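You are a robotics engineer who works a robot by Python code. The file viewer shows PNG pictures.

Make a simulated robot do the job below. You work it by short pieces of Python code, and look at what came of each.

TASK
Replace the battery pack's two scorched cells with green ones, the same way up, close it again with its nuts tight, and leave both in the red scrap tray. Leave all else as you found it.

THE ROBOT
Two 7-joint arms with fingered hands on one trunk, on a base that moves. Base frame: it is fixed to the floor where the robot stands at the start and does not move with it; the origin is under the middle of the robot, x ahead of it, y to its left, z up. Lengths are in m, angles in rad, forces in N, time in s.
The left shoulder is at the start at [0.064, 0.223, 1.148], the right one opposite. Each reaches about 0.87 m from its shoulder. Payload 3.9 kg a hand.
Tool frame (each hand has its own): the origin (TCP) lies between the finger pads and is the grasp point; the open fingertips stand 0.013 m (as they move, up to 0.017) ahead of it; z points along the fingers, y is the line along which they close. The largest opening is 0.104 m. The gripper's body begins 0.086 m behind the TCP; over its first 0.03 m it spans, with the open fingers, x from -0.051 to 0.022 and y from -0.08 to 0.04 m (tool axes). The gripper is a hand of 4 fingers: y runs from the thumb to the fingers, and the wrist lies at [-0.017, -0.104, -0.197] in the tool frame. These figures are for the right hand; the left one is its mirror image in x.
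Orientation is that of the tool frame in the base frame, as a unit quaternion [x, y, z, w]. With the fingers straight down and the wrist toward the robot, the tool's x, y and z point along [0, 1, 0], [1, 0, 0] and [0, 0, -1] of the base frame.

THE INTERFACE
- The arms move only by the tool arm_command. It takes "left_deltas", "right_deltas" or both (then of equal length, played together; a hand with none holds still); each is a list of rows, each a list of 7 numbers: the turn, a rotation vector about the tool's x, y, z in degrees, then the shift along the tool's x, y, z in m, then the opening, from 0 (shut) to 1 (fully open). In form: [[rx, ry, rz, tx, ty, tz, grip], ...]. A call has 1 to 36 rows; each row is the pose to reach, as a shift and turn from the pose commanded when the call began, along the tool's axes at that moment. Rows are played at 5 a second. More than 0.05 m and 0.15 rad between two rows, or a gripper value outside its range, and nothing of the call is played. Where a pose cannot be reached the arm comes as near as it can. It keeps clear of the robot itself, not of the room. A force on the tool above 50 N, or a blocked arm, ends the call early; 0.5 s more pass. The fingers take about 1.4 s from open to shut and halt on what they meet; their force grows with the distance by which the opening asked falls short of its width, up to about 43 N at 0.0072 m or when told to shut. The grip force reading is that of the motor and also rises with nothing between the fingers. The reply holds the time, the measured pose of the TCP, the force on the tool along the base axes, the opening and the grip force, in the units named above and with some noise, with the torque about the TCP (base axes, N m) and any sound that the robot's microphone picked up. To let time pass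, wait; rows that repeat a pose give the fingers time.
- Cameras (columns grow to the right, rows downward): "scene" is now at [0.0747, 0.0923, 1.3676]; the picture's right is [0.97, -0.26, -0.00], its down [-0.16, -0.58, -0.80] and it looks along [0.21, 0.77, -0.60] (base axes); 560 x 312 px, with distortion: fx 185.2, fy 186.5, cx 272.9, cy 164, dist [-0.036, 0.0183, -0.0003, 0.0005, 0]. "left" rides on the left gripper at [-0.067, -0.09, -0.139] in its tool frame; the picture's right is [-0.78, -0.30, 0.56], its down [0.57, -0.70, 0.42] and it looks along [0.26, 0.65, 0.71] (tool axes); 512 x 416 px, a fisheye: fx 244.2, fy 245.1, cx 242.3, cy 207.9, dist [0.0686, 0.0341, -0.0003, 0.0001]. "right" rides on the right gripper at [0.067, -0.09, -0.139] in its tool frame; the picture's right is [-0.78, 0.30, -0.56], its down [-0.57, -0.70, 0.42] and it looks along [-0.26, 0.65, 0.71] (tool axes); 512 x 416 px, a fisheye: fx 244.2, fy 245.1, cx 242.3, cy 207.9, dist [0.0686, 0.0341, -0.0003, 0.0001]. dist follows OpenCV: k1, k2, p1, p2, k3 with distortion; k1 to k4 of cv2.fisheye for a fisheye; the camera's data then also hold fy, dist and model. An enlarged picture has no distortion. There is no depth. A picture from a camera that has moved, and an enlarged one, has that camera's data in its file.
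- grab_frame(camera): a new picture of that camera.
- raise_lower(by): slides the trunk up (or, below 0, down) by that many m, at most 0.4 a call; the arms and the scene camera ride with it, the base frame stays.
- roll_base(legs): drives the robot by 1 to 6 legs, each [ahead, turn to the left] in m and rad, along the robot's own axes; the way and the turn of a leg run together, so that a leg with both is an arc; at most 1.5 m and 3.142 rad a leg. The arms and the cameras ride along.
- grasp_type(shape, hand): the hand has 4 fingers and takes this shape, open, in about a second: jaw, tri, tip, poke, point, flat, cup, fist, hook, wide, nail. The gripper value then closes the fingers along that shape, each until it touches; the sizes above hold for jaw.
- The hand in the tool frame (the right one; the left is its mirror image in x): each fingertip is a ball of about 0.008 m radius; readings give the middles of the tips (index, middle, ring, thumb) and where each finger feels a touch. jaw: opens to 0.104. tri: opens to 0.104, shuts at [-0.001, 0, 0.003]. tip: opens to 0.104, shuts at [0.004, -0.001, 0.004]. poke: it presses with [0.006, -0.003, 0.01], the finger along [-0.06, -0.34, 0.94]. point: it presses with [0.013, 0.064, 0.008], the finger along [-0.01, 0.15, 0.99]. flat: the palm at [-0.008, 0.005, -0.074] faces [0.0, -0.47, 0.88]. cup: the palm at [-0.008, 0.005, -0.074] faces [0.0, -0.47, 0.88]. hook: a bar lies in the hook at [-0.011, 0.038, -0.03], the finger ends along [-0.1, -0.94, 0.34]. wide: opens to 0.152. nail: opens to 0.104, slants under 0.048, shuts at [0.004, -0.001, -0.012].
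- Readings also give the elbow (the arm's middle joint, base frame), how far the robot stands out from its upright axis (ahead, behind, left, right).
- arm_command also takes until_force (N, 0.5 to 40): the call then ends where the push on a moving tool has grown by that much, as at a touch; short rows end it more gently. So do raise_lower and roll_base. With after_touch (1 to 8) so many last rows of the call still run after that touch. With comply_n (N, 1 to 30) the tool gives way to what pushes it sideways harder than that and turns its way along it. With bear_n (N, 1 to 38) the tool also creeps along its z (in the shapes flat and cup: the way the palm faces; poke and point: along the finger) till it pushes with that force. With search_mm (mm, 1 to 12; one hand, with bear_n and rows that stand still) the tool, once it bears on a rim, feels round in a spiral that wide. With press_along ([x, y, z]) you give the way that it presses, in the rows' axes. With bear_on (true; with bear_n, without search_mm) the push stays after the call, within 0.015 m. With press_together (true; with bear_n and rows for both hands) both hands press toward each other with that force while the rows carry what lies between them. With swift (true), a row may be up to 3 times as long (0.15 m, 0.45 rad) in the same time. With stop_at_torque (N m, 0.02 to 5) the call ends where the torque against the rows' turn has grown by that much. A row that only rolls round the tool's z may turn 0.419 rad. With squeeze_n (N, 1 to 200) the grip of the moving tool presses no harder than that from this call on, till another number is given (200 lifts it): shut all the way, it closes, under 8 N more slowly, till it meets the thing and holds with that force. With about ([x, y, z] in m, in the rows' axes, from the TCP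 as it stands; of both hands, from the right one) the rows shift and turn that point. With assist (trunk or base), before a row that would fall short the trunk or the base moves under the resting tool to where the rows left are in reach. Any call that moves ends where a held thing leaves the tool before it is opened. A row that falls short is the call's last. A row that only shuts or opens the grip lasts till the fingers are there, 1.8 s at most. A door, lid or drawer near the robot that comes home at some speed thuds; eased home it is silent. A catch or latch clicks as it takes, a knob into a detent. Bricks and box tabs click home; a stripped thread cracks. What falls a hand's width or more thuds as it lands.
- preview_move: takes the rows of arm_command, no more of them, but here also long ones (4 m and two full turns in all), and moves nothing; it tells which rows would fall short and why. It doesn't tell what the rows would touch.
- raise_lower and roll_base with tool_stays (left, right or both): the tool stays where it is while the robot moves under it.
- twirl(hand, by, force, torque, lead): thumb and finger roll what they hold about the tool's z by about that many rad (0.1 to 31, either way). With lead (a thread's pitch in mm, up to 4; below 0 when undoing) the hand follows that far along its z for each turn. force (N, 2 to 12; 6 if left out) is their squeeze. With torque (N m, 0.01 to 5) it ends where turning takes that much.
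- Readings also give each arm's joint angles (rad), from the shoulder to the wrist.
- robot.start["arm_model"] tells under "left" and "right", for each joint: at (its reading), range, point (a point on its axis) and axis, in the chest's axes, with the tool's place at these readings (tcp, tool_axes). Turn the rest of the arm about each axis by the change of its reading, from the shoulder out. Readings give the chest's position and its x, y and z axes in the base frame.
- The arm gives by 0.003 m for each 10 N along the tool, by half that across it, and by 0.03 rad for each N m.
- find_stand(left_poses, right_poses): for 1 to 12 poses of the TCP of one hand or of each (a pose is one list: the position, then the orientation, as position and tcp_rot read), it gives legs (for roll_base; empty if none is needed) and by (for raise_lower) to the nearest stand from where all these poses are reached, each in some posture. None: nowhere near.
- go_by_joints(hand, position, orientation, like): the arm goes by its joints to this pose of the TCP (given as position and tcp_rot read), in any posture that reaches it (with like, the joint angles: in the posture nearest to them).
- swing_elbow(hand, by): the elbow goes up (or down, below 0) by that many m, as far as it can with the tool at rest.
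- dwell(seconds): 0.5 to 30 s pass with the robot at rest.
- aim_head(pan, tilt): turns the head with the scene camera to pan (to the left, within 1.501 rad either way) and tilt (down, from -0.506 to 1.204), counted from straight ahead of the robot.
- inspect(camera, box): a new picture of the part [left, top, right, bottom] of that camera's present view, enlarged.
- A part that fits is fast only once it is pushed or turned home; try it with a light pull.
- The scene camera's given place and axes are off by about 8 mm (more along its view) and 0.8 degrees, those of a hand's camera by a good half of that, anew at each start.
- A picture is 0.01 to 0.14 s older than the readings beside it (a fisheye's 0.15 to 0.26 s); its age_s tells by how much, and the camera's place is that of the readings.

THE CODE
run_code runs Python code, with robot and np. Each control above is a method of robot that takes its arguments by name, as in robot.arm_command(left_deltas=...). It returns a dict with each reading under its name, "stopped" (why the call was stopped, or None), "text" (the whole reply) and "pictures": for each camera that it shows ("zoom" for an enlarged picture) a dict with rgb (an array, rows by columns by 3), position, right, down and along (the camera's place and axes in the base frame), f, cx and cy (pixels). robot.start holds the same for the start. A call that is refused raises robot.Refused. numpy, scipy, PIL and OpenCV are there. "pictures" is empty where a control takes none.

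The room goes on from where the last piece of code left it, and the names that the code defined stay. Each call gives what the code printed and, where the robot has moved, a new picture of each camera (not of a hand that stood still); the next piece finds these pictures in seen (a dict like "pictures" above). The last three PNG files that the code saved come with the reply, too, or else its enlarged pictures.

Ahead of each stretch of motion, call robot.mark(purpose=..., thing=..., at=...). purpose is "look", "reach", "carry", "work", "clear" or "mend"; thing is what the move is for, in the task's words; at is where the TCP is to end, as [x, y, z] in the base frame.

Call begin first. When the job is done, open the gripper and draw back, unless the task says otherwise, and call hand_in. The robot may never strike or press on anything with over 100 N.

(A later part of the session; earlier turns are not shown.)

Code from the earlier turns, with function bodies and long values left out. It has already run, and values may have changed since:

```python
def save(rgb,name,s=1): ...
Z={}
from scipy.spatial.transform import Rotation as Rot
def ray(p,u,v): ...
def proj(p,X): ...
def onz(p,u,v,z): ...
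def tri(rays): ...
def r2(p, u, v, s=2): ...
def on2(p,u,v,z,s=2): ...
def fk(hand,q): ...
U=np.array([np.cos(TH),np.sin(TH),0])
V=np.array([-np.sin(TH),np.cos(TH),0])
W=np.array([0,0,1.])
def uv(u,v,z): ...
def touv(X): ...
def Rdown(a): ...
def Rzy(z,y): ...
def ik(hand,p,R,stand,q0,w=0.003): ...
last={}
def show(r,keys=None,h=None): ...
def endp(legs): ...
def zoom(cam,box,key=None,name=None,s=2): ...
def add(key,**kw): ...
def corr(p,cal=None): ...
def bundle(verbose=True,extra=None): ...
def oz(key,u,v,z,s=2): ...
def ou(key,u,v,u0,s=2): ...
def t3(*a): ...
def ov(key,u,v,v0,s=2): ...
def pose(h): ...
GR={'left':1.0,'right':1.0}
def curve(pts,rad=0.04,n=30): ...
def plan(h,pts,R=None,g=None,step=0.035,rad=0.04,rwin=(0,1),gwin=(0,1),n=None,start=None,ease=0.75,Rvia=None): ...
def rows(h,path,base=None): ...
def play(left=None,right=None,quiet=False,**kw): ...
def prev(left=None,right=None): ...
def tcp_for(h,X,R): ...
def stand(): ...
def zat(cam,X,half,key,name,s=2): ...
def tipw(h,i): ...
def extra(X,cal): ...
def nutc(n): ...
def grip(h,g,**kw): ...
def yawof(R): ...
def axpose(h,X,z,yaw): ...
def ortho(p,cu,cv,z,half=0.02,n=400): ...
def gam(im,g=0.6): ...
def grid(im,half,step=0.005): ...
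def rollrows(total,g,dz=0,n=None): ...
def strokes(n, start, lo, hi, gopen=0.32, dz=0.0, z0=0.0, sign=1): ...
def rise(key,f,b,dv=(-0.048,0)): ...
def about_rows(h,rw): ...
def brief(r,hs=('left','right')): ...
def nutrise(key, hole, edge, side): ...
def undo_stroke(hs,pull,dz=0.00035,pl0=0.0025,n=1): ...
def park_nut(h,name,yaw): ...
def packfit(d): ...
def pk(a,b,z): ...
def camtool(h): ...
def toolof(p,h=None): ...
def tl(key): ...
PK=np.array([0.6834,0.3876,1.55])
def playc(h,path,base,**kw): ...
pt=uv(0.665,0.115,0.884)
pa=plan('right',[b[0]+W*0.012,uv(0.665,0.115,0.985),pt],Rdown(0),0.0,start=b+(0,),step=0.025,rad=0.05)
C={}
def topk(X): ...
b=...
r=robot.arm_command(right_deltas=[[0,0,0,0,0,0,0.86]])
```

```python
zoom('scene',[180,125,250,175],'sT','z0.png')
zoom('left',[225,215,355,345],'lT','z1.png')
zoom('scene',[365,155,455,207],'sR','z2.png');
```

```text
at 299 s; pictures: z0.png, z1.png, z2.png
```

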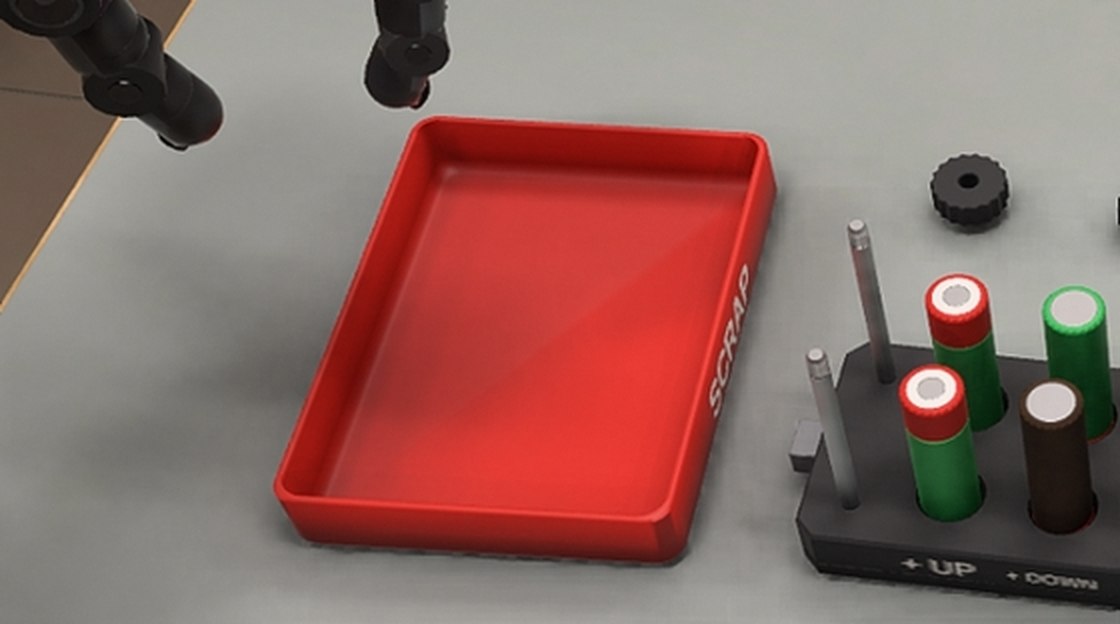

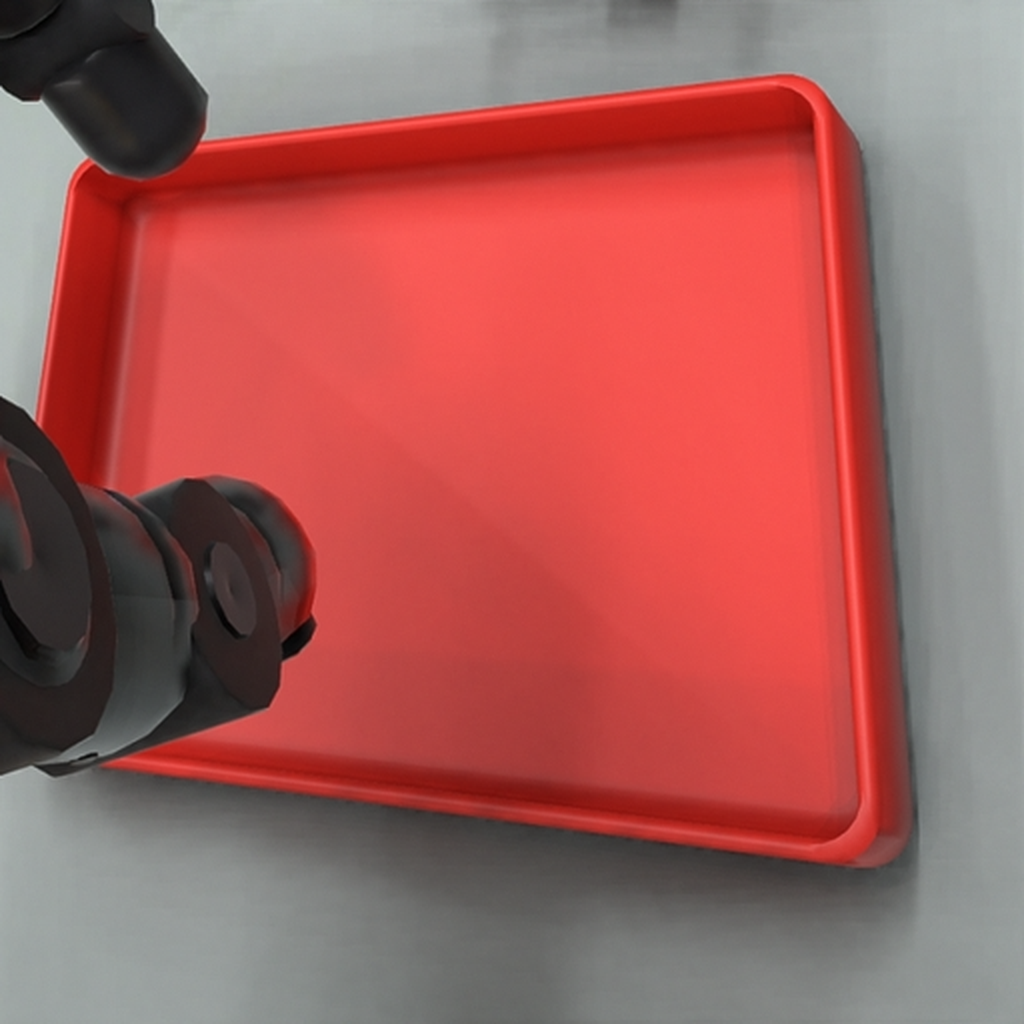

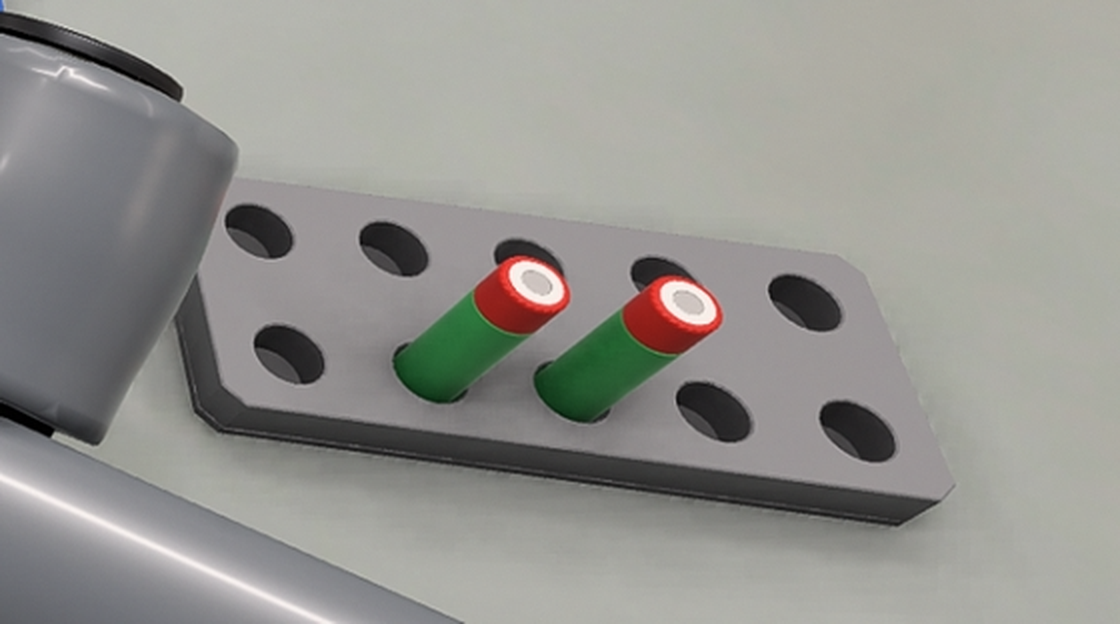

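```python
for n,a,b in(('FR',(664,513),(812,88)),('FL',(280,491),(866,846)),('BR',(760,136),(80,168))): print(n,t3(('sT',)+a,('lT',)+b))
print('BL',oz('sT',425,120,.88),'floor',t3(('sT',745,185),('lT',132,212)))
print('spares',oz('sR',536,283,.9295),oz('sR',686,303,.9295))
CO={'left':np.array([-0.004,-0.0008,0.0035]),'right':np.array([0.004,-0.0008,0.0035])}
def cellpose(h,X,zball,yaw):
    R=Rdown(yaw);return np.array([X[0],X[1],zball])-R@CO[h],R
F2=pk(-0.017,0.017,0);F3=pk(-0.017,-0.017,0)
SP1=uv(0.664,-0.1186,0);SP2=uv(0.664,-0.1582,0)
pl,Rl=cellpose('left',F2,0.9585,-30.5)
pr,Rr=cellpose('right',SP1,0.975,40)
p0,R0=pose('right')
pb=plan('right',[p0+W*0.115,pr+W*0.01,pr],Rr,0.86,rad=0.05,rwin=(0.25,1))
pa=plan('left',[pl+W*0.05,pl],Rl,0.29,rad=0.05,n=len(pb))
prev(left=pa,right=pb)
robot.mark(purpose='reach',thing='scorched cell and green cell',at=list(pl))
r=play(left=pa,right=pb,quiet=True)
r=robot.grasp_type(shape='tip',hand='right');brief(r);GR['right']=1.0
zoom('left',[200,195,330,325],'t1','z0.png');print(tl('t1'))
zoom('right',[170,200,290,320],'t2','z1.png');print(tl('t2'))
```

```text
FR (array([0.643 , 0.5198, 0.8823]), array([0.56, 0.56]))
FL (array([0.6319, 0.6341, 0.8827]), array([0.7078, 0.7078]))
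BR (array([0.7962, 0.5348, 0.8835]), array([0.0774, 0.0774]))
BL [0.7879 0.6492 0.88  ] floor (array([0.7894, 0.5403, 0.8681]), array([1.4898, 1.4898]))
spares [ 0.6641 -0.1183  0.9295] [ 0.6641 -0.1579  0.9295]
14 every row is in reach
left fingertips at the last pose, as now bent (base frame): [[0.609, 0.497, 0.957], [0.589, 0.526, 1.007], [0.593, 0.545, 1.015], [0.565, 0.523, 0.958]]
right fingertips at the last pose, as now bent (base frame): [[0.702, 0.042, 0.976], [0.721, 0.029, 0.975], [0.696, -0.03, 1.035], [0.643, -0.046, 0.977]]
left uvz [0.668  0.4062 0.9606] err mm [-0.6927 -1.0069 -1.4   ] rot err deg [0.104  0.0481 0.1224] stopped None
right uvz [ 0.6665 -0.1205  0.9774] err mm [-0.6652  0.6958 -1.1   ] rot err deg [ 0.1565  0.0421 -0.0952] stopped None
303.4 left axis [0.6663 0.4051 0.9595] yaw -30.4 F [0.1, 0.2, -0.1]  T [0.02, 0.02, -0.03] w 0.0303 gf 0.0 tips [-0.0088, 0.0222, 0.0031] [-0.0003, -0.024, 0.003]
303.4 right axis [ 0.6642 -0.1178  0.9774] yaw 39.9 F [-0.2, 1.3, 0.0]  T [0.01, 0.02, -0.01] w 0.0929 gf 0.0 tips [0.012, 0.0555, 0.0042] [-0.0003, -0.059, 0.0011]
(array([0.6689, 0.4049, 0.9617]), np.float64(-30.41643968597092), array([-0.0022, -0.0025, -1.    ]))
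(array([ 0.6674, -0.1198,  0.9775]), np.float64(39.73460636471861), array([-0.0024,  0.0035, -1.    ]))
at 304 s; pictures: scene, right, left, z0.png, z1.png
```

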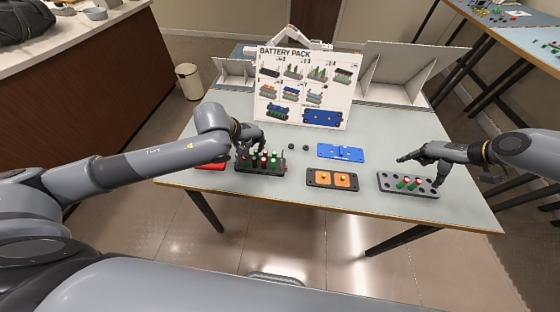

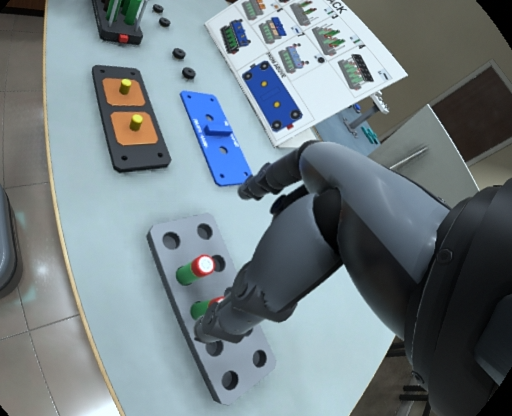

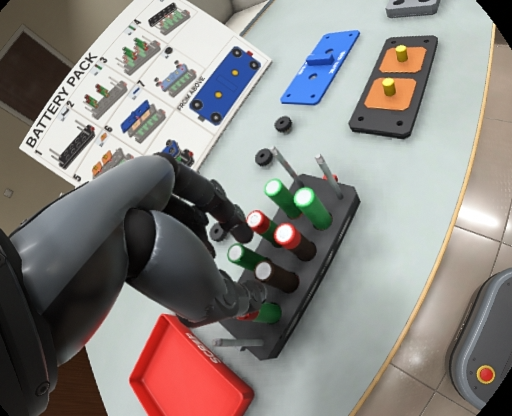

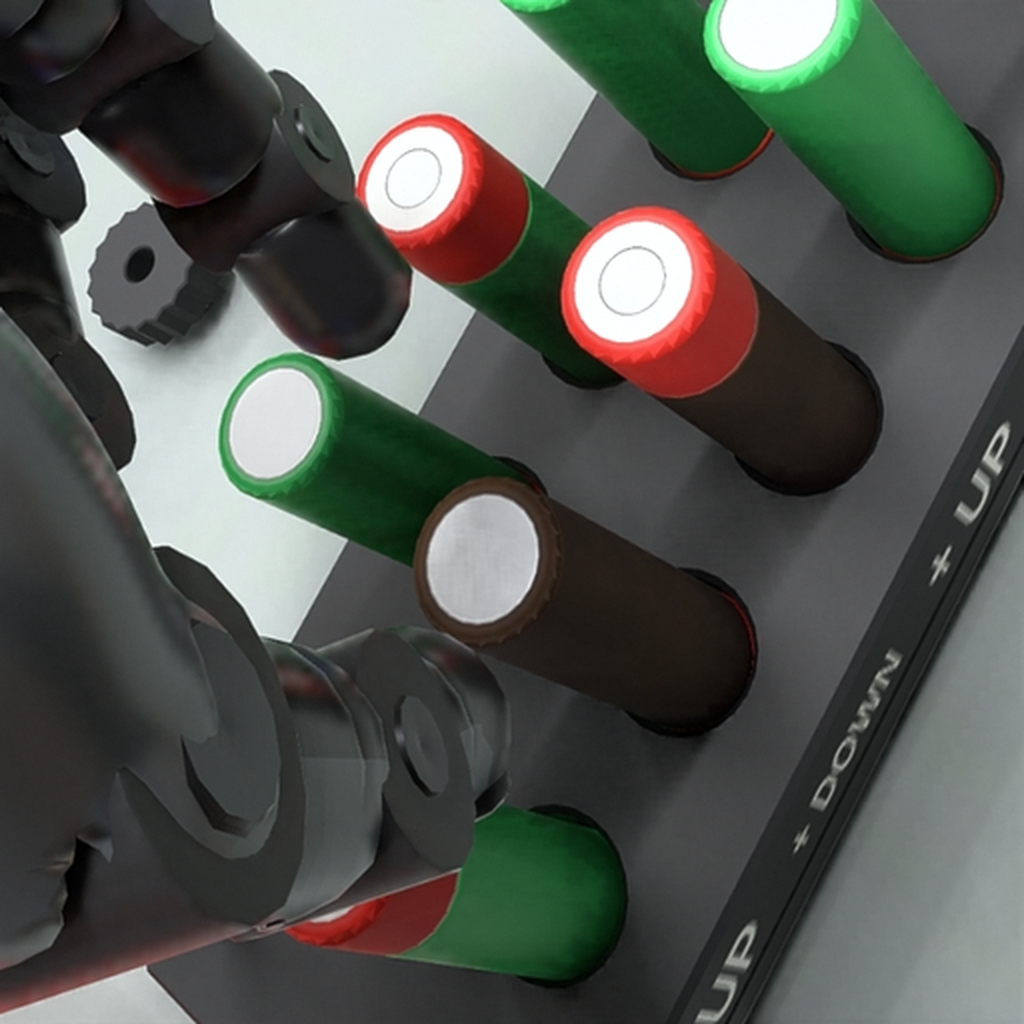

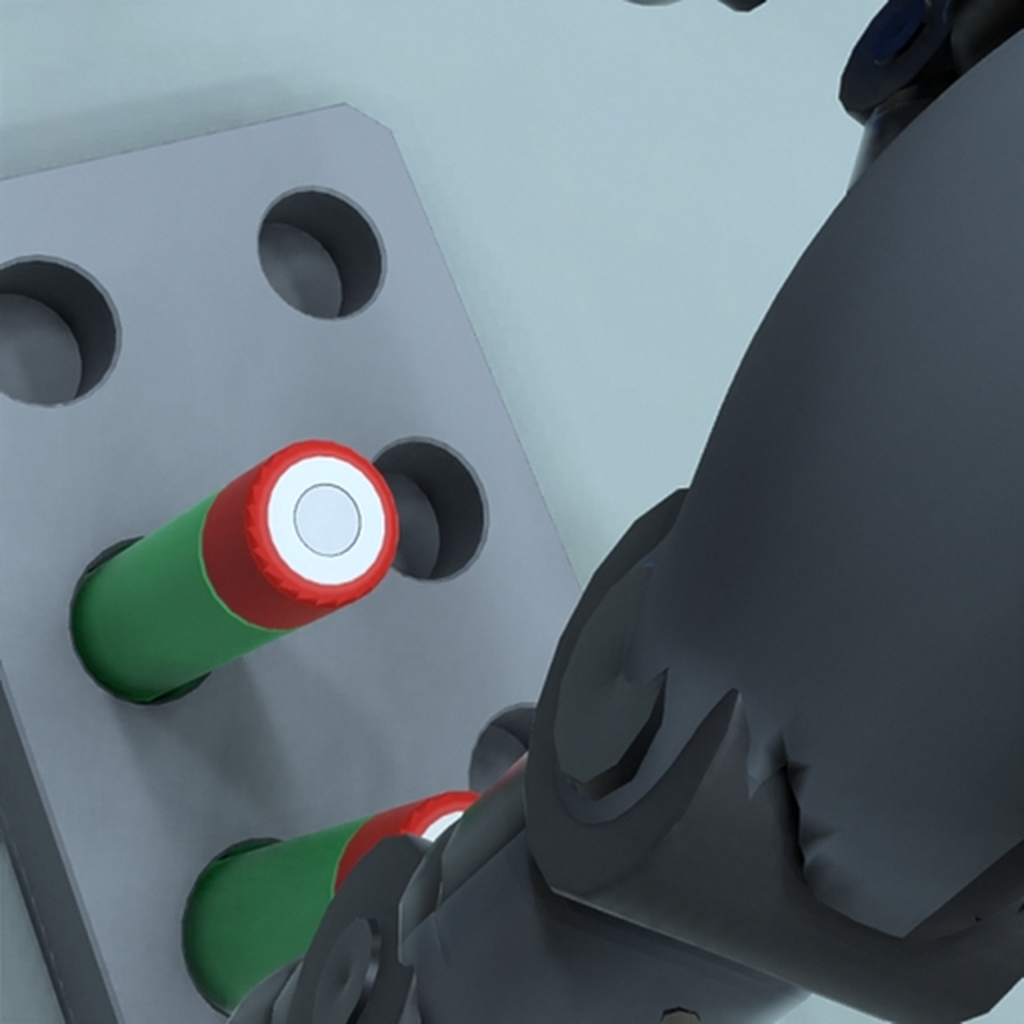

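```python
XL=oz('t1',483,559,.9325);XR=oz('t2',327,520,.9295);print(XL,touv(F2),oz('t1',632,281,.9325),touv(F3),XR)
bl=toolof(Z['t1']);br=toolof(Z['t2'])
pl,Rl=cellpose('left',uv(*XL),0.9225,-30.5)
pr,Rr=cellpose('right',uv(*XR),0.9195,40)
pa=plan('left',[pl+W*0.025,pl],Rl,0.29,start=bl+(0.29,),n=8,rad=0.01)
pb=plan('right',[pr+W*0.03,pr],Rr,0.29,start=br+(1.0,),n=8,rad=0.01,gwin=(0,0.45))
r=robot.arm_command(left_deltas=rows('left',pa,bl),right_deltas=rows('right',pb,br));brief(r)
GR['left']=GR['right']=0.29
a=zoom('left',[205,205,300,300],'t1');print(tl('t1'))
b=zoom('right',[185,195,280,290],'t2');print(tl('t2'))
save(np.hstack([gam(a['rgb'],.8),gam(b['rgb'],.8)]),'z0.png',1.5)
```

```text
[0.667  0.404  0.9325] [0.6659 0.4041 0.    ] [0.6682 0.3699 0.9325] [0.6669 0.3701 0.    ] [ 0.6637 -0.1182  0.9295]
308.6 left axis [0.6665 0.4067 0.9253] yaw -30.5 F [-0.4, -0.1, -0.2]  T [0.0, 0.0, -0.01] w 0.0303 gf 0.1 tips [-0.0088, 0.0222, 0.0031] [-0.0003, -0.024, 0.003]
308.6 right axis [ 0.6642 -0.119   0.9238] yaw 39.9 F [1.1, 0.1, 1.0]  T [-0.01, -0.04, 0.0] w 0.0293 gf 0.0 tips [0.0091, 0.0225, 0.0037] [-0.0003, -0.0233, 0.0031]
(array([0.6704, 0.4094, 0.9268]), np.float64(-30.353641743669257), array([ 0.0049,  0.0005, -1.    ]))
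(array([ 0.668 , -0.1223,  0.9238]), np.float64(39.76309844582881), array([-0.0002, -0.0058, -1.    ]))
at 309 s; pictures: scene, right, left, z0.png
```

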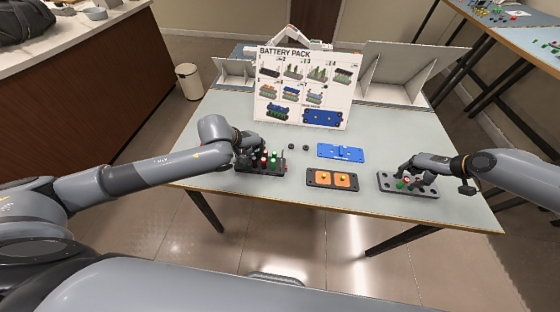

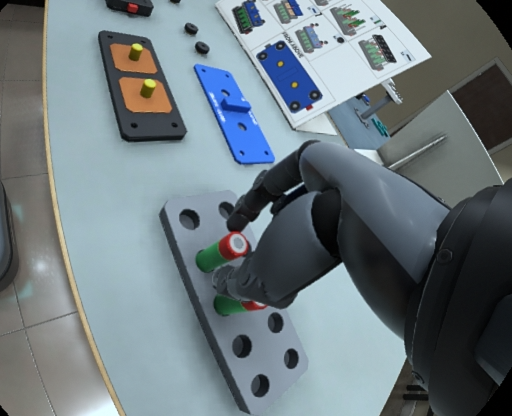

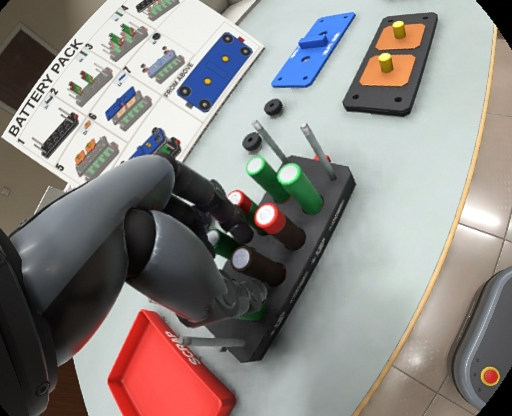

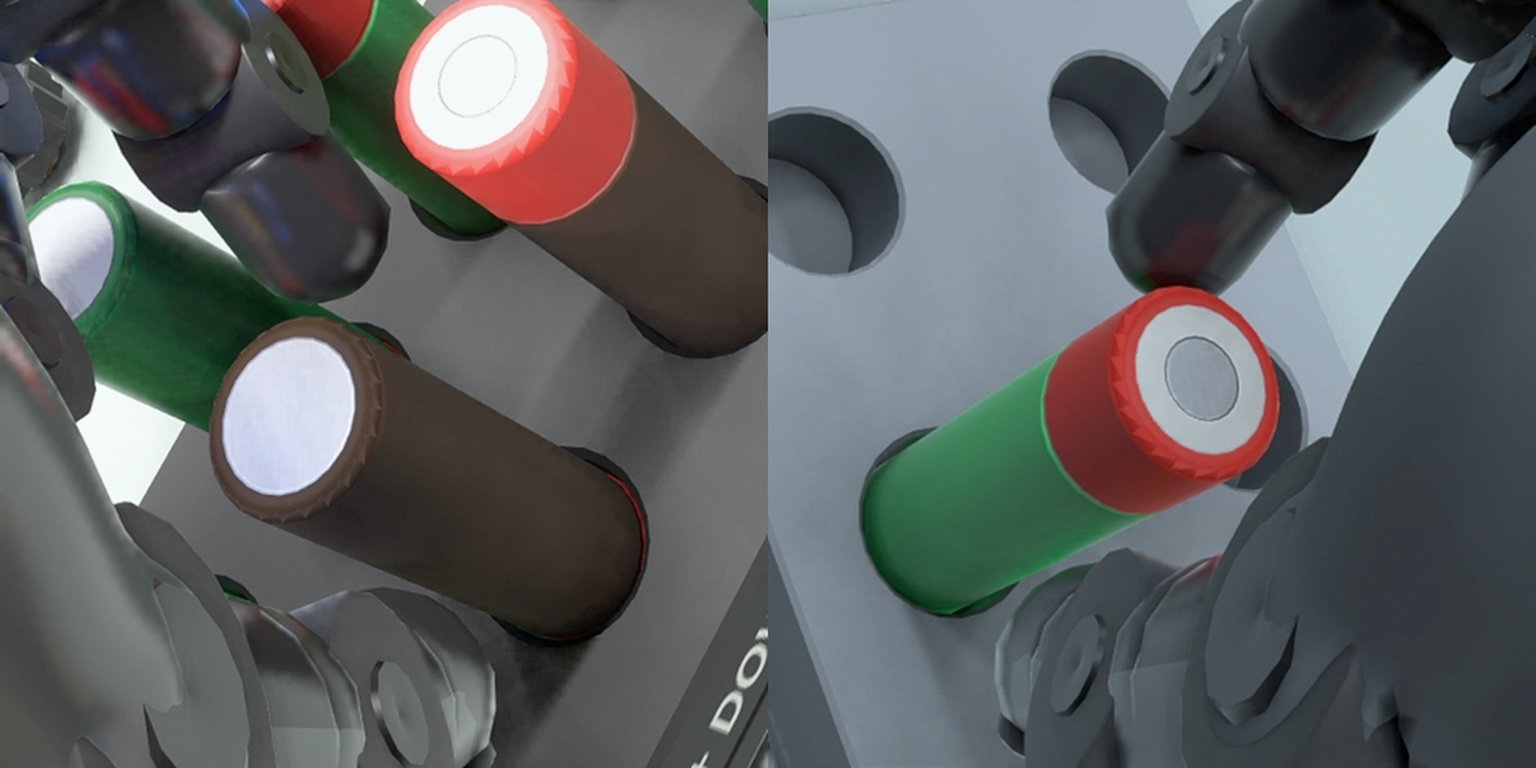

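```python
def intool(key,u,v,z,s=2):
    X=on2(corr(Z[key]),u,v,z,s);p,R=toolof(Z[key]);return R.T@(X-p)
dl=intool('t1',385,555,.9325);dr=intool('t2',579,504,.9295);print(dl,dr)
el=(dl-CO['left'])[:2];er=(dr-CO['right'])[:2];print(el,er)
robot.mark(purpose='reach',thing='scorched cell and green cell',at=last['left_position'])
rl=[[0,0,0,float(el[0]),float(el[1]),0,0.29],[0,0,0,float(el[0]),float(el[1]),0,0]]
rr=[[0,0,0,float(er[0]),float(er[1]),0,0.29],[0,0,0,float(er[0]),float(er[1]),0,0]]
r=robot.arm_command(left_deltas=rl,right_deltas=rr,squeeze_n=6);brief(r);print(r.get('left_touch'),r.get('right_touch'))
GR['left']=GR['right']=0
a=zoom('left',[205,205,300,300],'t1');print(tl('t1'))
b=zoom('right',[185,195,280,290],'t2');print(tl('t2'))
save(np.hstack([gam(a['rgb'],.8),gam(b['rgb'],.8)]),'z0.png',1.5)
```

```text
[-0.0038 -0.0022 -0.0058] [ 0.0053 -0.0007 -0.0058]
[ 0.0002 -0.0014] [0.0013 0.0001]
310.2 left axis [0.6666 0.4078 0.926 ] yaw -30.5 F [-0.6, -0.4, -0.1]  T [-0.05, -0.03, 0.03] w 0.0154 gf 5.9 tips [-0.0079, 0.013, 0.004] [0.0004, -0.0156, 0.0026]
310.2 right axis [ 0.6629 -0.1186  0.9249] yaw 39.9 F [-0.4, 0.1, 0.8]  T [0.01, -0.01, 0.0] w 0.0113 gf 6.4 tips [0.0076, 0.0128, 0.0051] [-0.0003, -0.0157, 0.0031]
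[[-0.008, 0.0092, 0.0044], None, None, [-0.003, -0.0102, 0.0021]] [[0.0066, 0.0081, 0.0051], None, None, [-0.0003, -0.009, 0.0026]]
(array([0.6692, 0.4096, 0.927 ]), np.float64(-30.382719353769026), array([ 0.0062,  0.0009, -1.    ]))
(array([ 0.6664, -0.1215,  0.9249]), np.float64(39.77950704460615), array([ 0.0002, -0.0047, -1.    ]))
at 310 s; pictures: scene, right, left, z0.png
```

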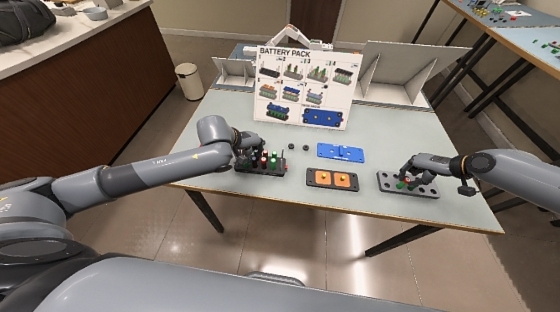

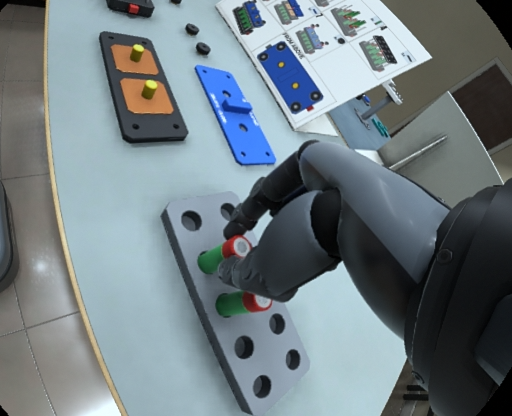

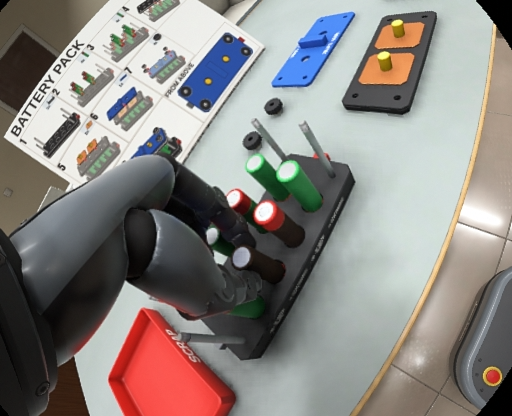

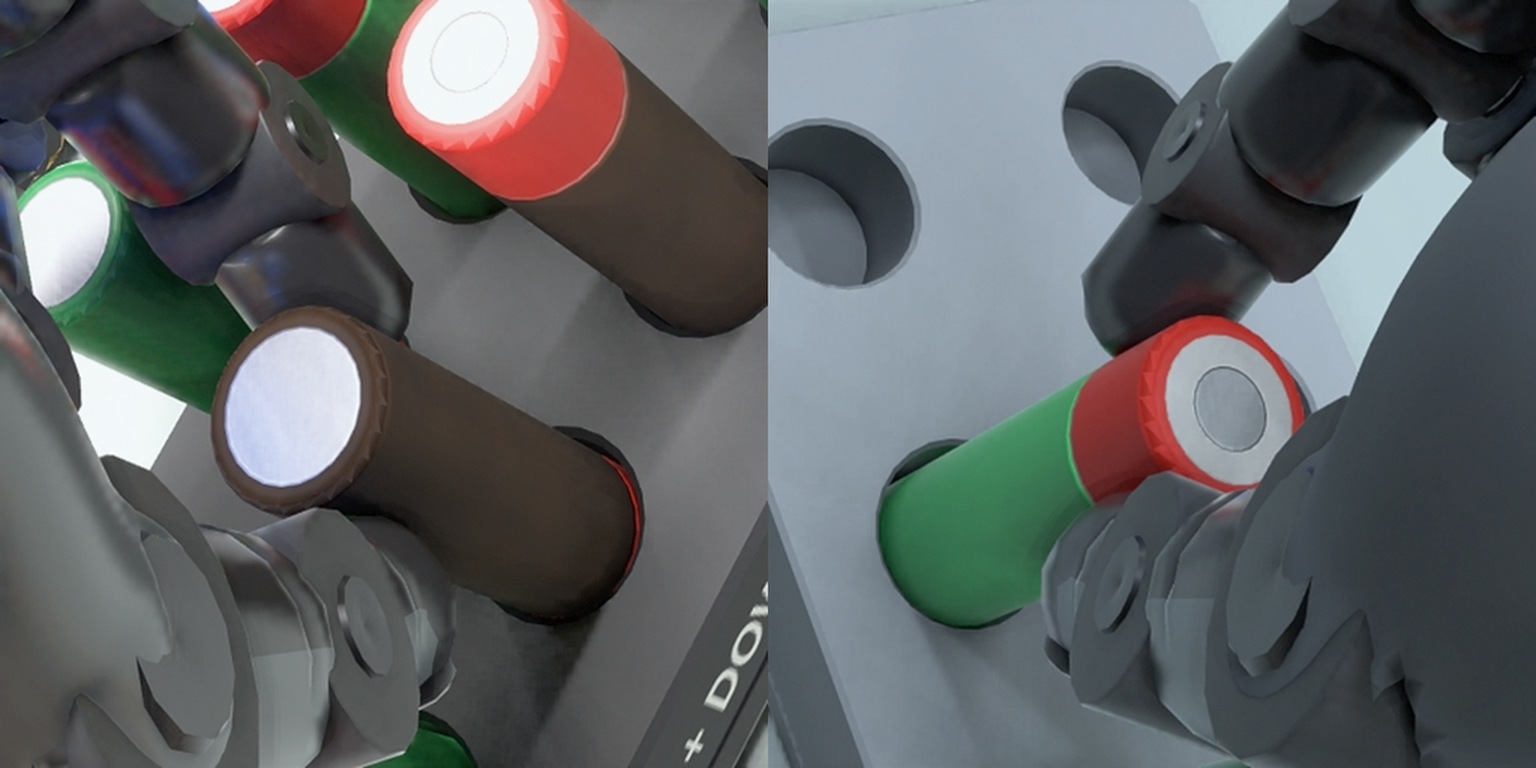

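```python
GRIPF2=toolof(Z['t1'])
robot.mark(purpose='carry',thing='scorched cell and green cell',at=list(pose('left')[0]+W*0.02))
rw=[[0,0,0,0,0,-z,0] for z in(0.004,0.009,0.015,0.022)]
r=robot.arm_command(left_deltas=rw,right_deltas=rw,until_force=5);brief(r)
for uu,vv,zz in((0.64,0.20,1.10),(0.68,0.22,1.12),(0.62,0.25,1.12)):
  for nm,yr,yl in(('up',W,W),('fwd45',W+U,W+U),('fwd',U,U)):
    a=ik('right',uv(uu,vv-0.025,zz),Rzy(V,yr),stand(),np.array(last['right_joint angles']))
    b=ik('left',uv(uu,vv+0.025,zz),Rzy(-V,yl),stand(),np.array(last['left_joint angles']))
    print(uu,vv,zz,nm,np.round(a[0],2),round(a[1],4),round(a[2],2),'|',np.round(b[0],2),round(b[1],4),round(b[2],2))
```

```text
311.6 left axis [0.6655 0.4067 0.9477] yaw -30.5 F [0.6, -0.2, -2.3]  T [0.02, -0.01, 0.0] w 0.0153 gf 5.7 tips [-0.0079, 0.013, 0.004] [0.0004, -0.0156, 0.0026]
311.6 right axis [ 0.6635 -0.1173  0.9455] yaw 39.9 F [-0.4, -0.6, 0.2]  T [0.0, 0.01, -0.02] w 0.0123 gf 6.5 tips [0.008, 0.0124, 0.0042] [-0.0003, -0.0157, 0.0031]
0.64 0.2 1.1 up [ 0.15  0.17  0.21  1.67  2.37 -1.52 -1.27] 0.0 0.49 | [ 0.47  0.61 -0.93  1.56  0.1   1.07  0.84] 0.0 0.94
0.64 0.2 1.1 fwd45 [-0.11  0.2   0.14  2.03  2.1  -1.04 -0.48] 0.0 0.48 | [ 0.19  0.6  -0.79  1.9   0.15  0.47  1.34] 0.0 0.61
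0.64 0.2 1.1 fwd [-0.21  0.5  -0.02  2.33  1.53 -0.72  0.73] 0.0 0.18 | [ 0.13  0.68 -0.74  2.22  0.29 -0.21  1.86] 0.0 0.3
0.68 0.22 1.12 up [ 0.28  0.15  0.2   1.57  2.33 -1.48 -1.26] 0.0 0.52 | [ 0.56  0.61 -0.9   1.46  0.13  1.12  0.91] 0.0 0.89
0.68 0.22 1.12 fwd45 [ 0.03  0.2   0.1   1.96  2.04 -0.97 -0.44] 0.0 0.55 | [ 0.33  0.7  -0.81  1.86  0.35  0.5   1.3 ] 0.0 0.65
0.68 0.22 1.12 fwd [-0.04  0.51 -0.1   2.26  1.41 -0.68  0.87] 0.0 0.26 | [ 0.23  0.72 -0.67  2.18  0.58 -0.23  1.71] 0.0 0.33
0.62 0.25 1.12 up [ 0.09  0.14  0.1   1.83  2.34 -1.38 -1.27] 0.0 0.53 | [ 0.35  0.72 -0.82  1.7   0.06  1.08  0.92] 0.0 0.81
0.62 0.25 1.12 fwd45 [-0.16  0.22 -0.01  2.17  2.05 -0.87 -0.46] 0.0 0.34 | [ 0.05  0.68 -0.65  2.   -0.03  0.52  1.56] 0.0 0.51
0.62 0.25 1.12 fwd [ 0.22  1.39 -0.59  2.46  2.11  0.16  0.64] 0.0001 0.05 | [ 0.06  0.91 -0.68  2.32  0.16 -0.1   2.13] 0.0 0.2
at 312 s; pictures: scene, right, left
```

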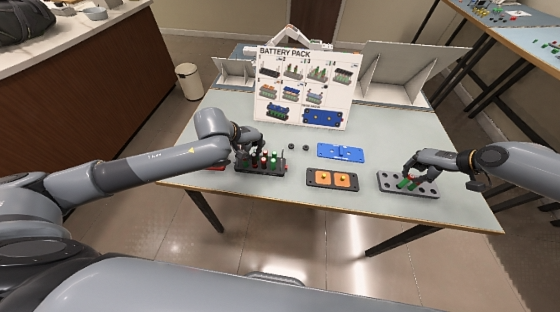

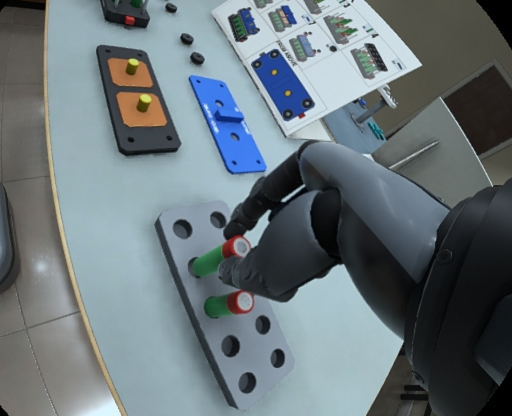

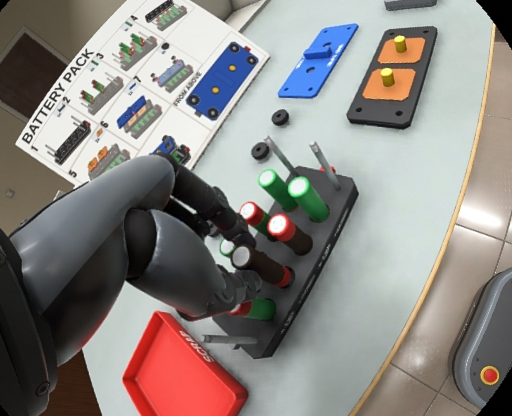

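```python
TRC=np.array([0.714,0.5845]);TRY=5.5
def tr(a,b,z):
    c,s=np.cos(np.radians(TRY)),np.sin(np.radians(TRY));return uv(TRC[0]+a*c-b*s,TRC[1]+a*s+b*c,z)
HO=uv(0.68,0.215,1.17)
RHR=Rzy(V,W);RHL=Rzy(-V,W)
pl,Rl=cellpose('left',tr(0.03,-0.036,0),0.863+0.0555+0.008,TRY+13)
p0,R0=pose('left');p1,R1=pose('right')
prh=HO-V*0.0225-RHR@CO['right']
pb=plan('right',[p1+W*0.09,prh],RHR,0.0,rad=0.07,rwin=(0.1,0.97),Rvia=[Rdown(80)@Rot.from_rotvec([-0.25,0,0]).as_matrix()] )
print(Rdown(90)@Rot.from_rotvec([-np.pi/2,0,0]).as_matrix()-RHR)
pa=plan('left',[np.r_[p0[:2],1.04],np.r_[pl[:2],1.04],pl],Rl,0.0,rad=0.028,rwin=(0.25,0.85),n=len(pb))
prev(left=pa,right=pb)
print([np.round(touv(x[0]),3) for x in pa])
```

```text
[[ 0. -0.  0.]
 [ 0.  0. -0.]
 [ 0.  0. -0.]]
25 every row is in reach
left fingertips at the last pose, as now bent (base frame): [[0.657, 0.674, 0.926], [0.635, 0.684, 0.988], [0.623, 0.699, 0.995], [0.627, 0.669, 0.928]]
right fingertips at the last pose, as now bent (base frame): [[0.632, 0.304, 1.185], [0.662, 0.248, 1.17], [0.682, 0.244, 1.168], [0.641, 0.305, 1.157]]
[array([0.668, 0.409, 0.952]), array([0.668, 0.409, 0.959]), array([0.668, 0.409, 0.969]), array([0.668, 0.409, 0.98 ]), array([0.668, 0.409, 0.992]), array([0.668, 0.409, 1.006]), array([0.668, 0.41 , 1.022]), array([0.673, 0.418, 1.035]), array([0.681, 0.432, 1.04 ]), array([0.689, 0.448, 1.04 ]), array([0.698, 0.465, 1.04 ]), array([0.707, 0.482, 1.04 ]), array([0.716, 0.498, 1.04 ]), array([0.725, 0.515, 1.04 ]), array([0.734, 0.532, 1.04 ]), array([0.742, 0.547, 1.035]), array([0.746, 0.555, 1.021]), array([0.747, 0.556, 1.004]), array([0.747, 0.556, 0.989]), array([0.747, 0.556, 0.975]), array([0.747, 0.556, 0.962]), array([0.747, 0.556, 0.951]), array([0.747, 0.556, 0.942]), array([0.747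, 0.556, 0.935]), array([0.747, 0.556, 0.93 ])]
at 312 s; pictures: scene
```

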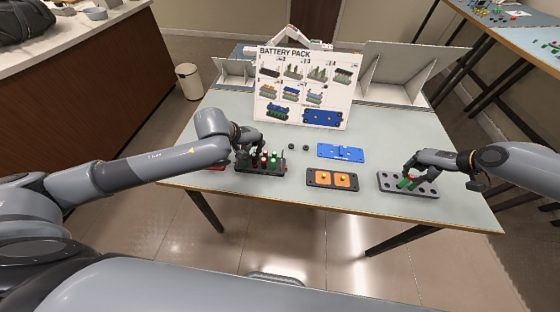

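```python
robot.mark(purpose='carry',thing='scorched cell to the scrap tray',at=list(pl))
r=play(left=pa,right=pb,quiet=True);brief(r)
r=robot.arm_command(left_deltas=[[0,0,0,0,0,0.004*i,0] for i in range(1,5)],until_force=1.8,squeeze_n=3.5);brief(r,['left'])
a=zoom('left',[190,190,320,320],'t1');print(tl('t1'))
b=zoom('right',[150,170,290,310],'t2');print(tl('t2'))
save(np.hstack([gam(a['rgb'],.8),gam(b['rgb'],.8)]),'z0.png',1.5)
print(last['left_joint angles'],last['right_joint angles'],touv(np.array(last['right_elbow'])))
```

```text
left uvz [0.7487 0.556  0.9304] err mm [1.9002 0.3725 0.4   ] rot err deg [ 0.3856  0.2729 -0.2038] stopped None
right uvz [0.6832 0.1878 1.1728] err mm [-0.7701 -1.1654  2.    ] rot err deg [-0.0139 -0.1615  0.211 ] stopped None
317.0 left axis [0.7487 0.5528 0.9304] yaw 18.3 F [-0.1, 0.0, -0.8]  T [0.01, 0.0, -0.01] w 0.0142 gf 5.6 tips [-0.0079, 0.013, 0.004] [-0.0002, -0.0149, 0.0032]
317.0 right axis [0.6797 0.1878 1.1728] yaw 175.2 F [0.7, 0.0, -0.6]  T [-0.01, 0.0, -0.03] w 0.0122 gf 5.8 tips [0.008, 0.0124, 0.0042] [0.0003, -0.0162, 0.0031]
318.3 left axis [0.7464 0.5539 0.9202] yaw 18.3 F [0.1, -0.9, -0.9]  T [-0.01, -0.02, 0.02] w 0.0154 gf 3.7 tips [-0.0079, 0.013, 0.004] [-0.0008, -0.016, 0.0028]
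STOPPED stopped in row 4 (left hand): the force on the tool changed by as much as was asked; the commanded pose now lies on the row's line, as far along as the tool got
(array([0.747 , 0.5568, 0.9204]), np.float64(18.31379386682311), array([-0.0028,  0.0046, -1.    ]))
(array([0.6833, 0.1881, 1.1746]), np.float64(-100.19912532248452), array([-0.0012,  1.    ,  0.0007]))
[0.454, 1.086, -0.777, 1.948, 0.461, -1.225, 1.265] [0.312, 0.318, 0.126, 1.651, 2.475, -1.326, -1.237] [ 0.3571 -0.0383  1.0026]
at 318 s; pictures: scene, right, left, z0.png
```

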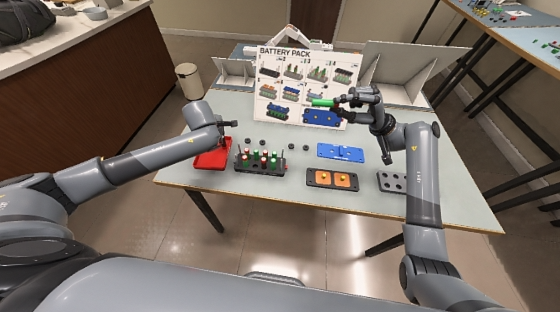

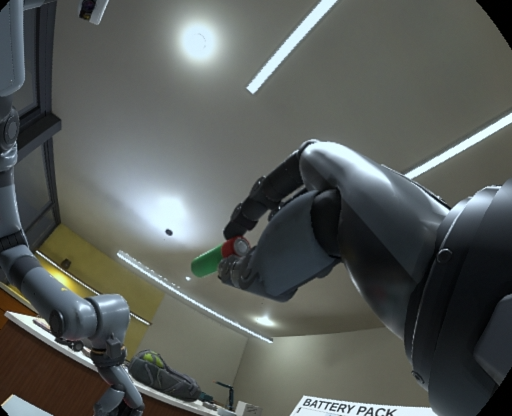

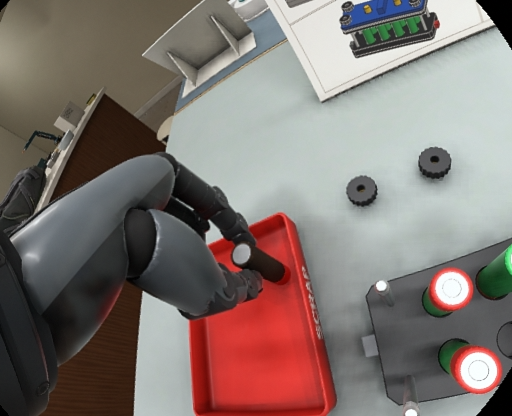

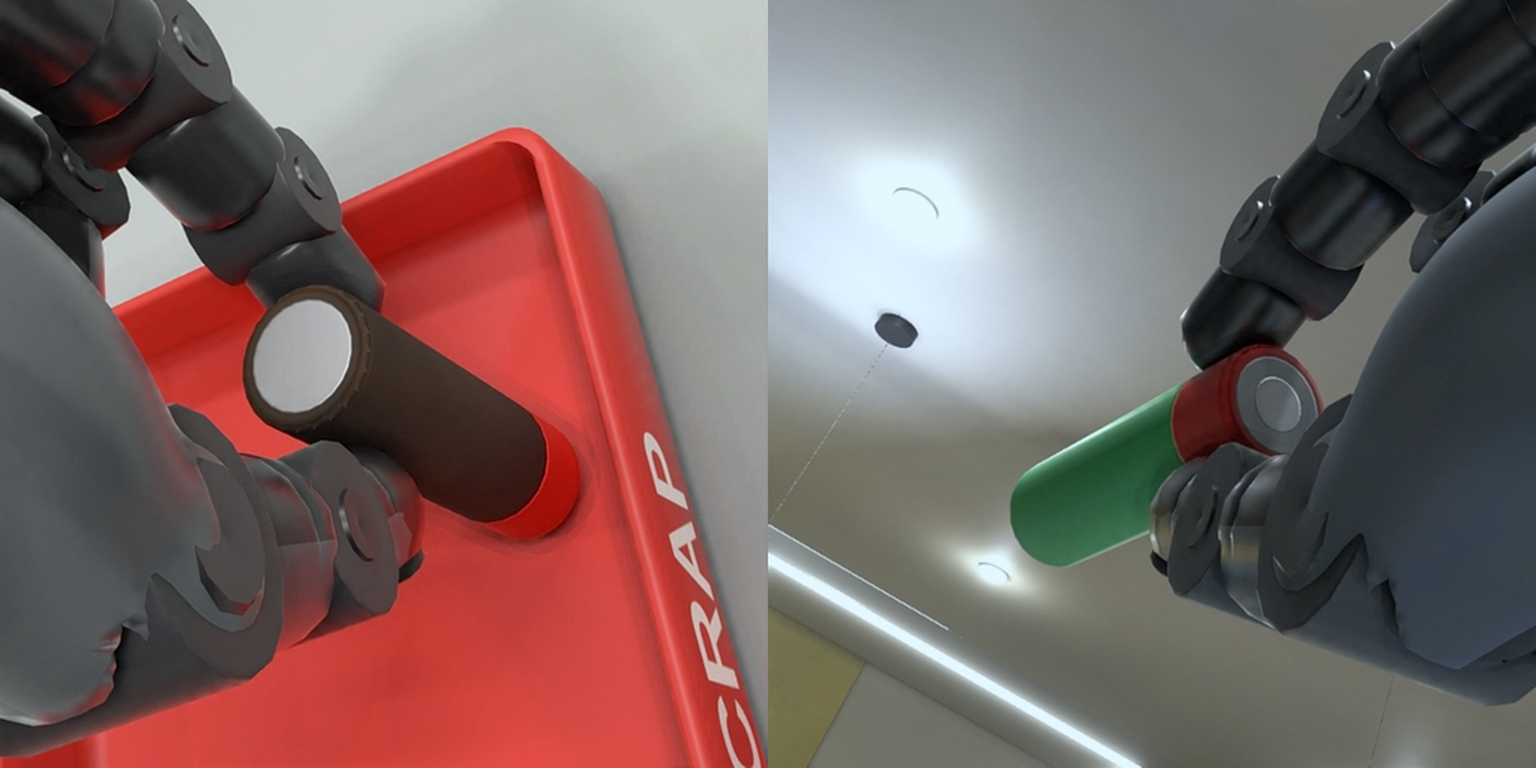

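```python
def laydown():
    p0,R0=pose('left');dirv=tr(0,1,0)-tr(0,0,0)
    path=[]
    for th,ex in((6,.0018),(16,.002),(28,.002),(41,.0018),(54,.0015),(66,.001),(76,.0005),(83,0),(86,0)):
        t=np.radians(th);x=0.0092-0.0092*np.cos(t)+0.0555*np.sin(t);z=0.0092*np.sin(t)+0.0555*np.cos(t)-0.0555-ex
        path.append((p0+dirv*x+W*z,R0,0.0))
    r=play(left=path,quiet=True);brief(r,['left']);return r
r=laydown()
a=zoom('left',[190,170,350,330],'t1','z0.png');print(tl('t1'))
```

```text
left uvz [0.7428 0.5991 0.9091] err mm [  2.4692 -21.5823  31.3509] rot err deg [0. 0. 0.] stopped stopped in row 6 (left hand): the held thing left the tool; the commanded pose is now the measured one
319.9 left axis [0.7428 0.5959 0.9091] yaw 18.3 F [-0.1, -0.2, -0.8]  T [0.0, -0.01, -0.04] w 0.002 gf 0.0 tips [-0.0064, 0.0074, 0.0037] [-0.0001, -0.0107, 0.0031]
STOPPED stopped in row 6 (left hand): the held thing left the tool; the commanded pose is now the measured one
(array([0.7422, 0.5982, 0.909 ]), np.float64(18.414261068088734), array([-0.0039,  0.0031, -1.    ]))
at 320 s; pictures: scene, right, left, z0.png
```

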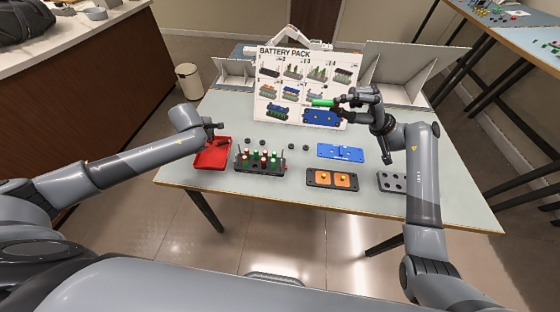

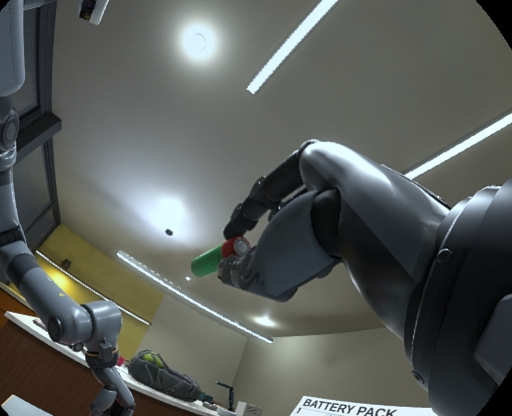

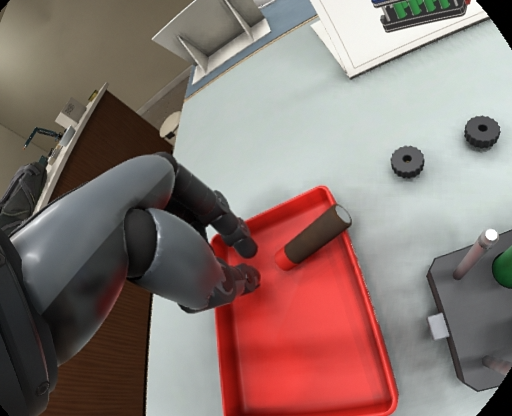

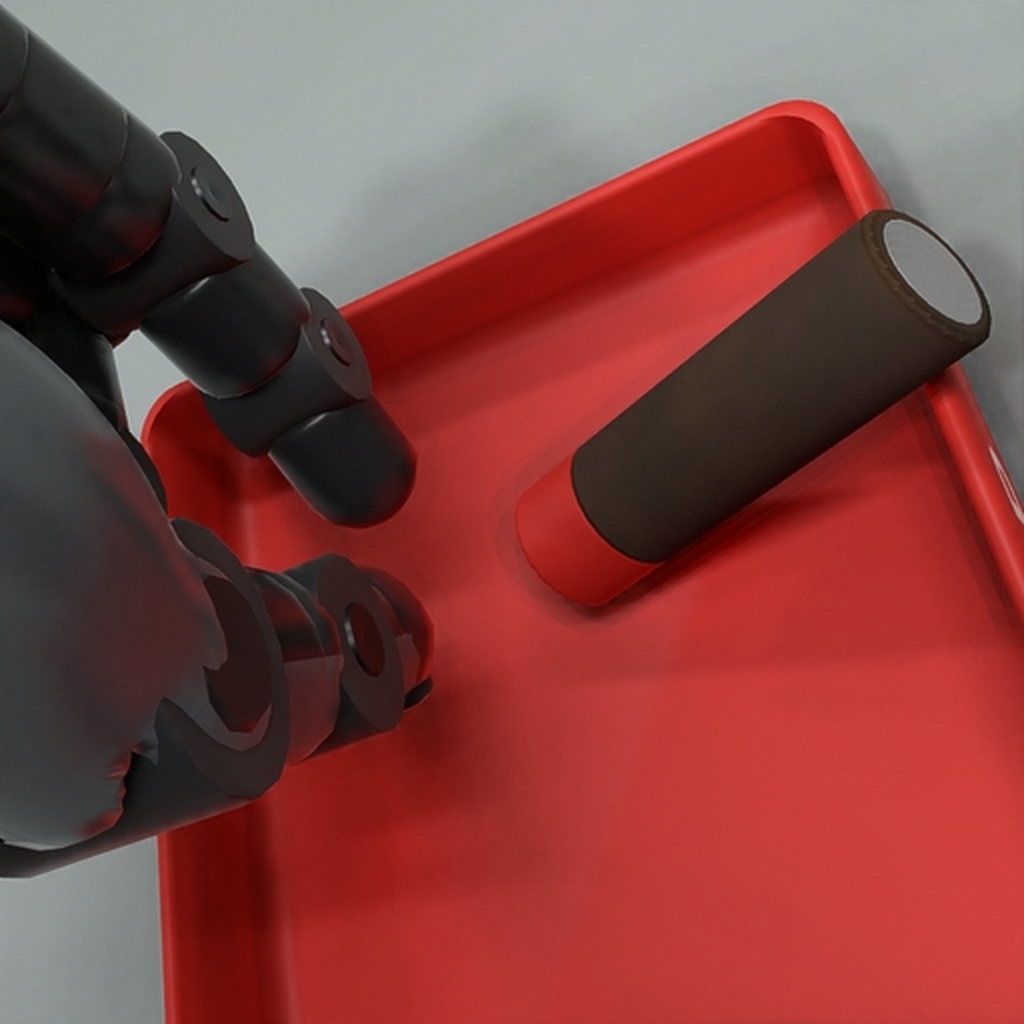

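```python
zat('scene',tr(0.03,-0.02,0.875),22,'t4','z1.png');
```

```text
at 320 s; pictures: z1.png
```

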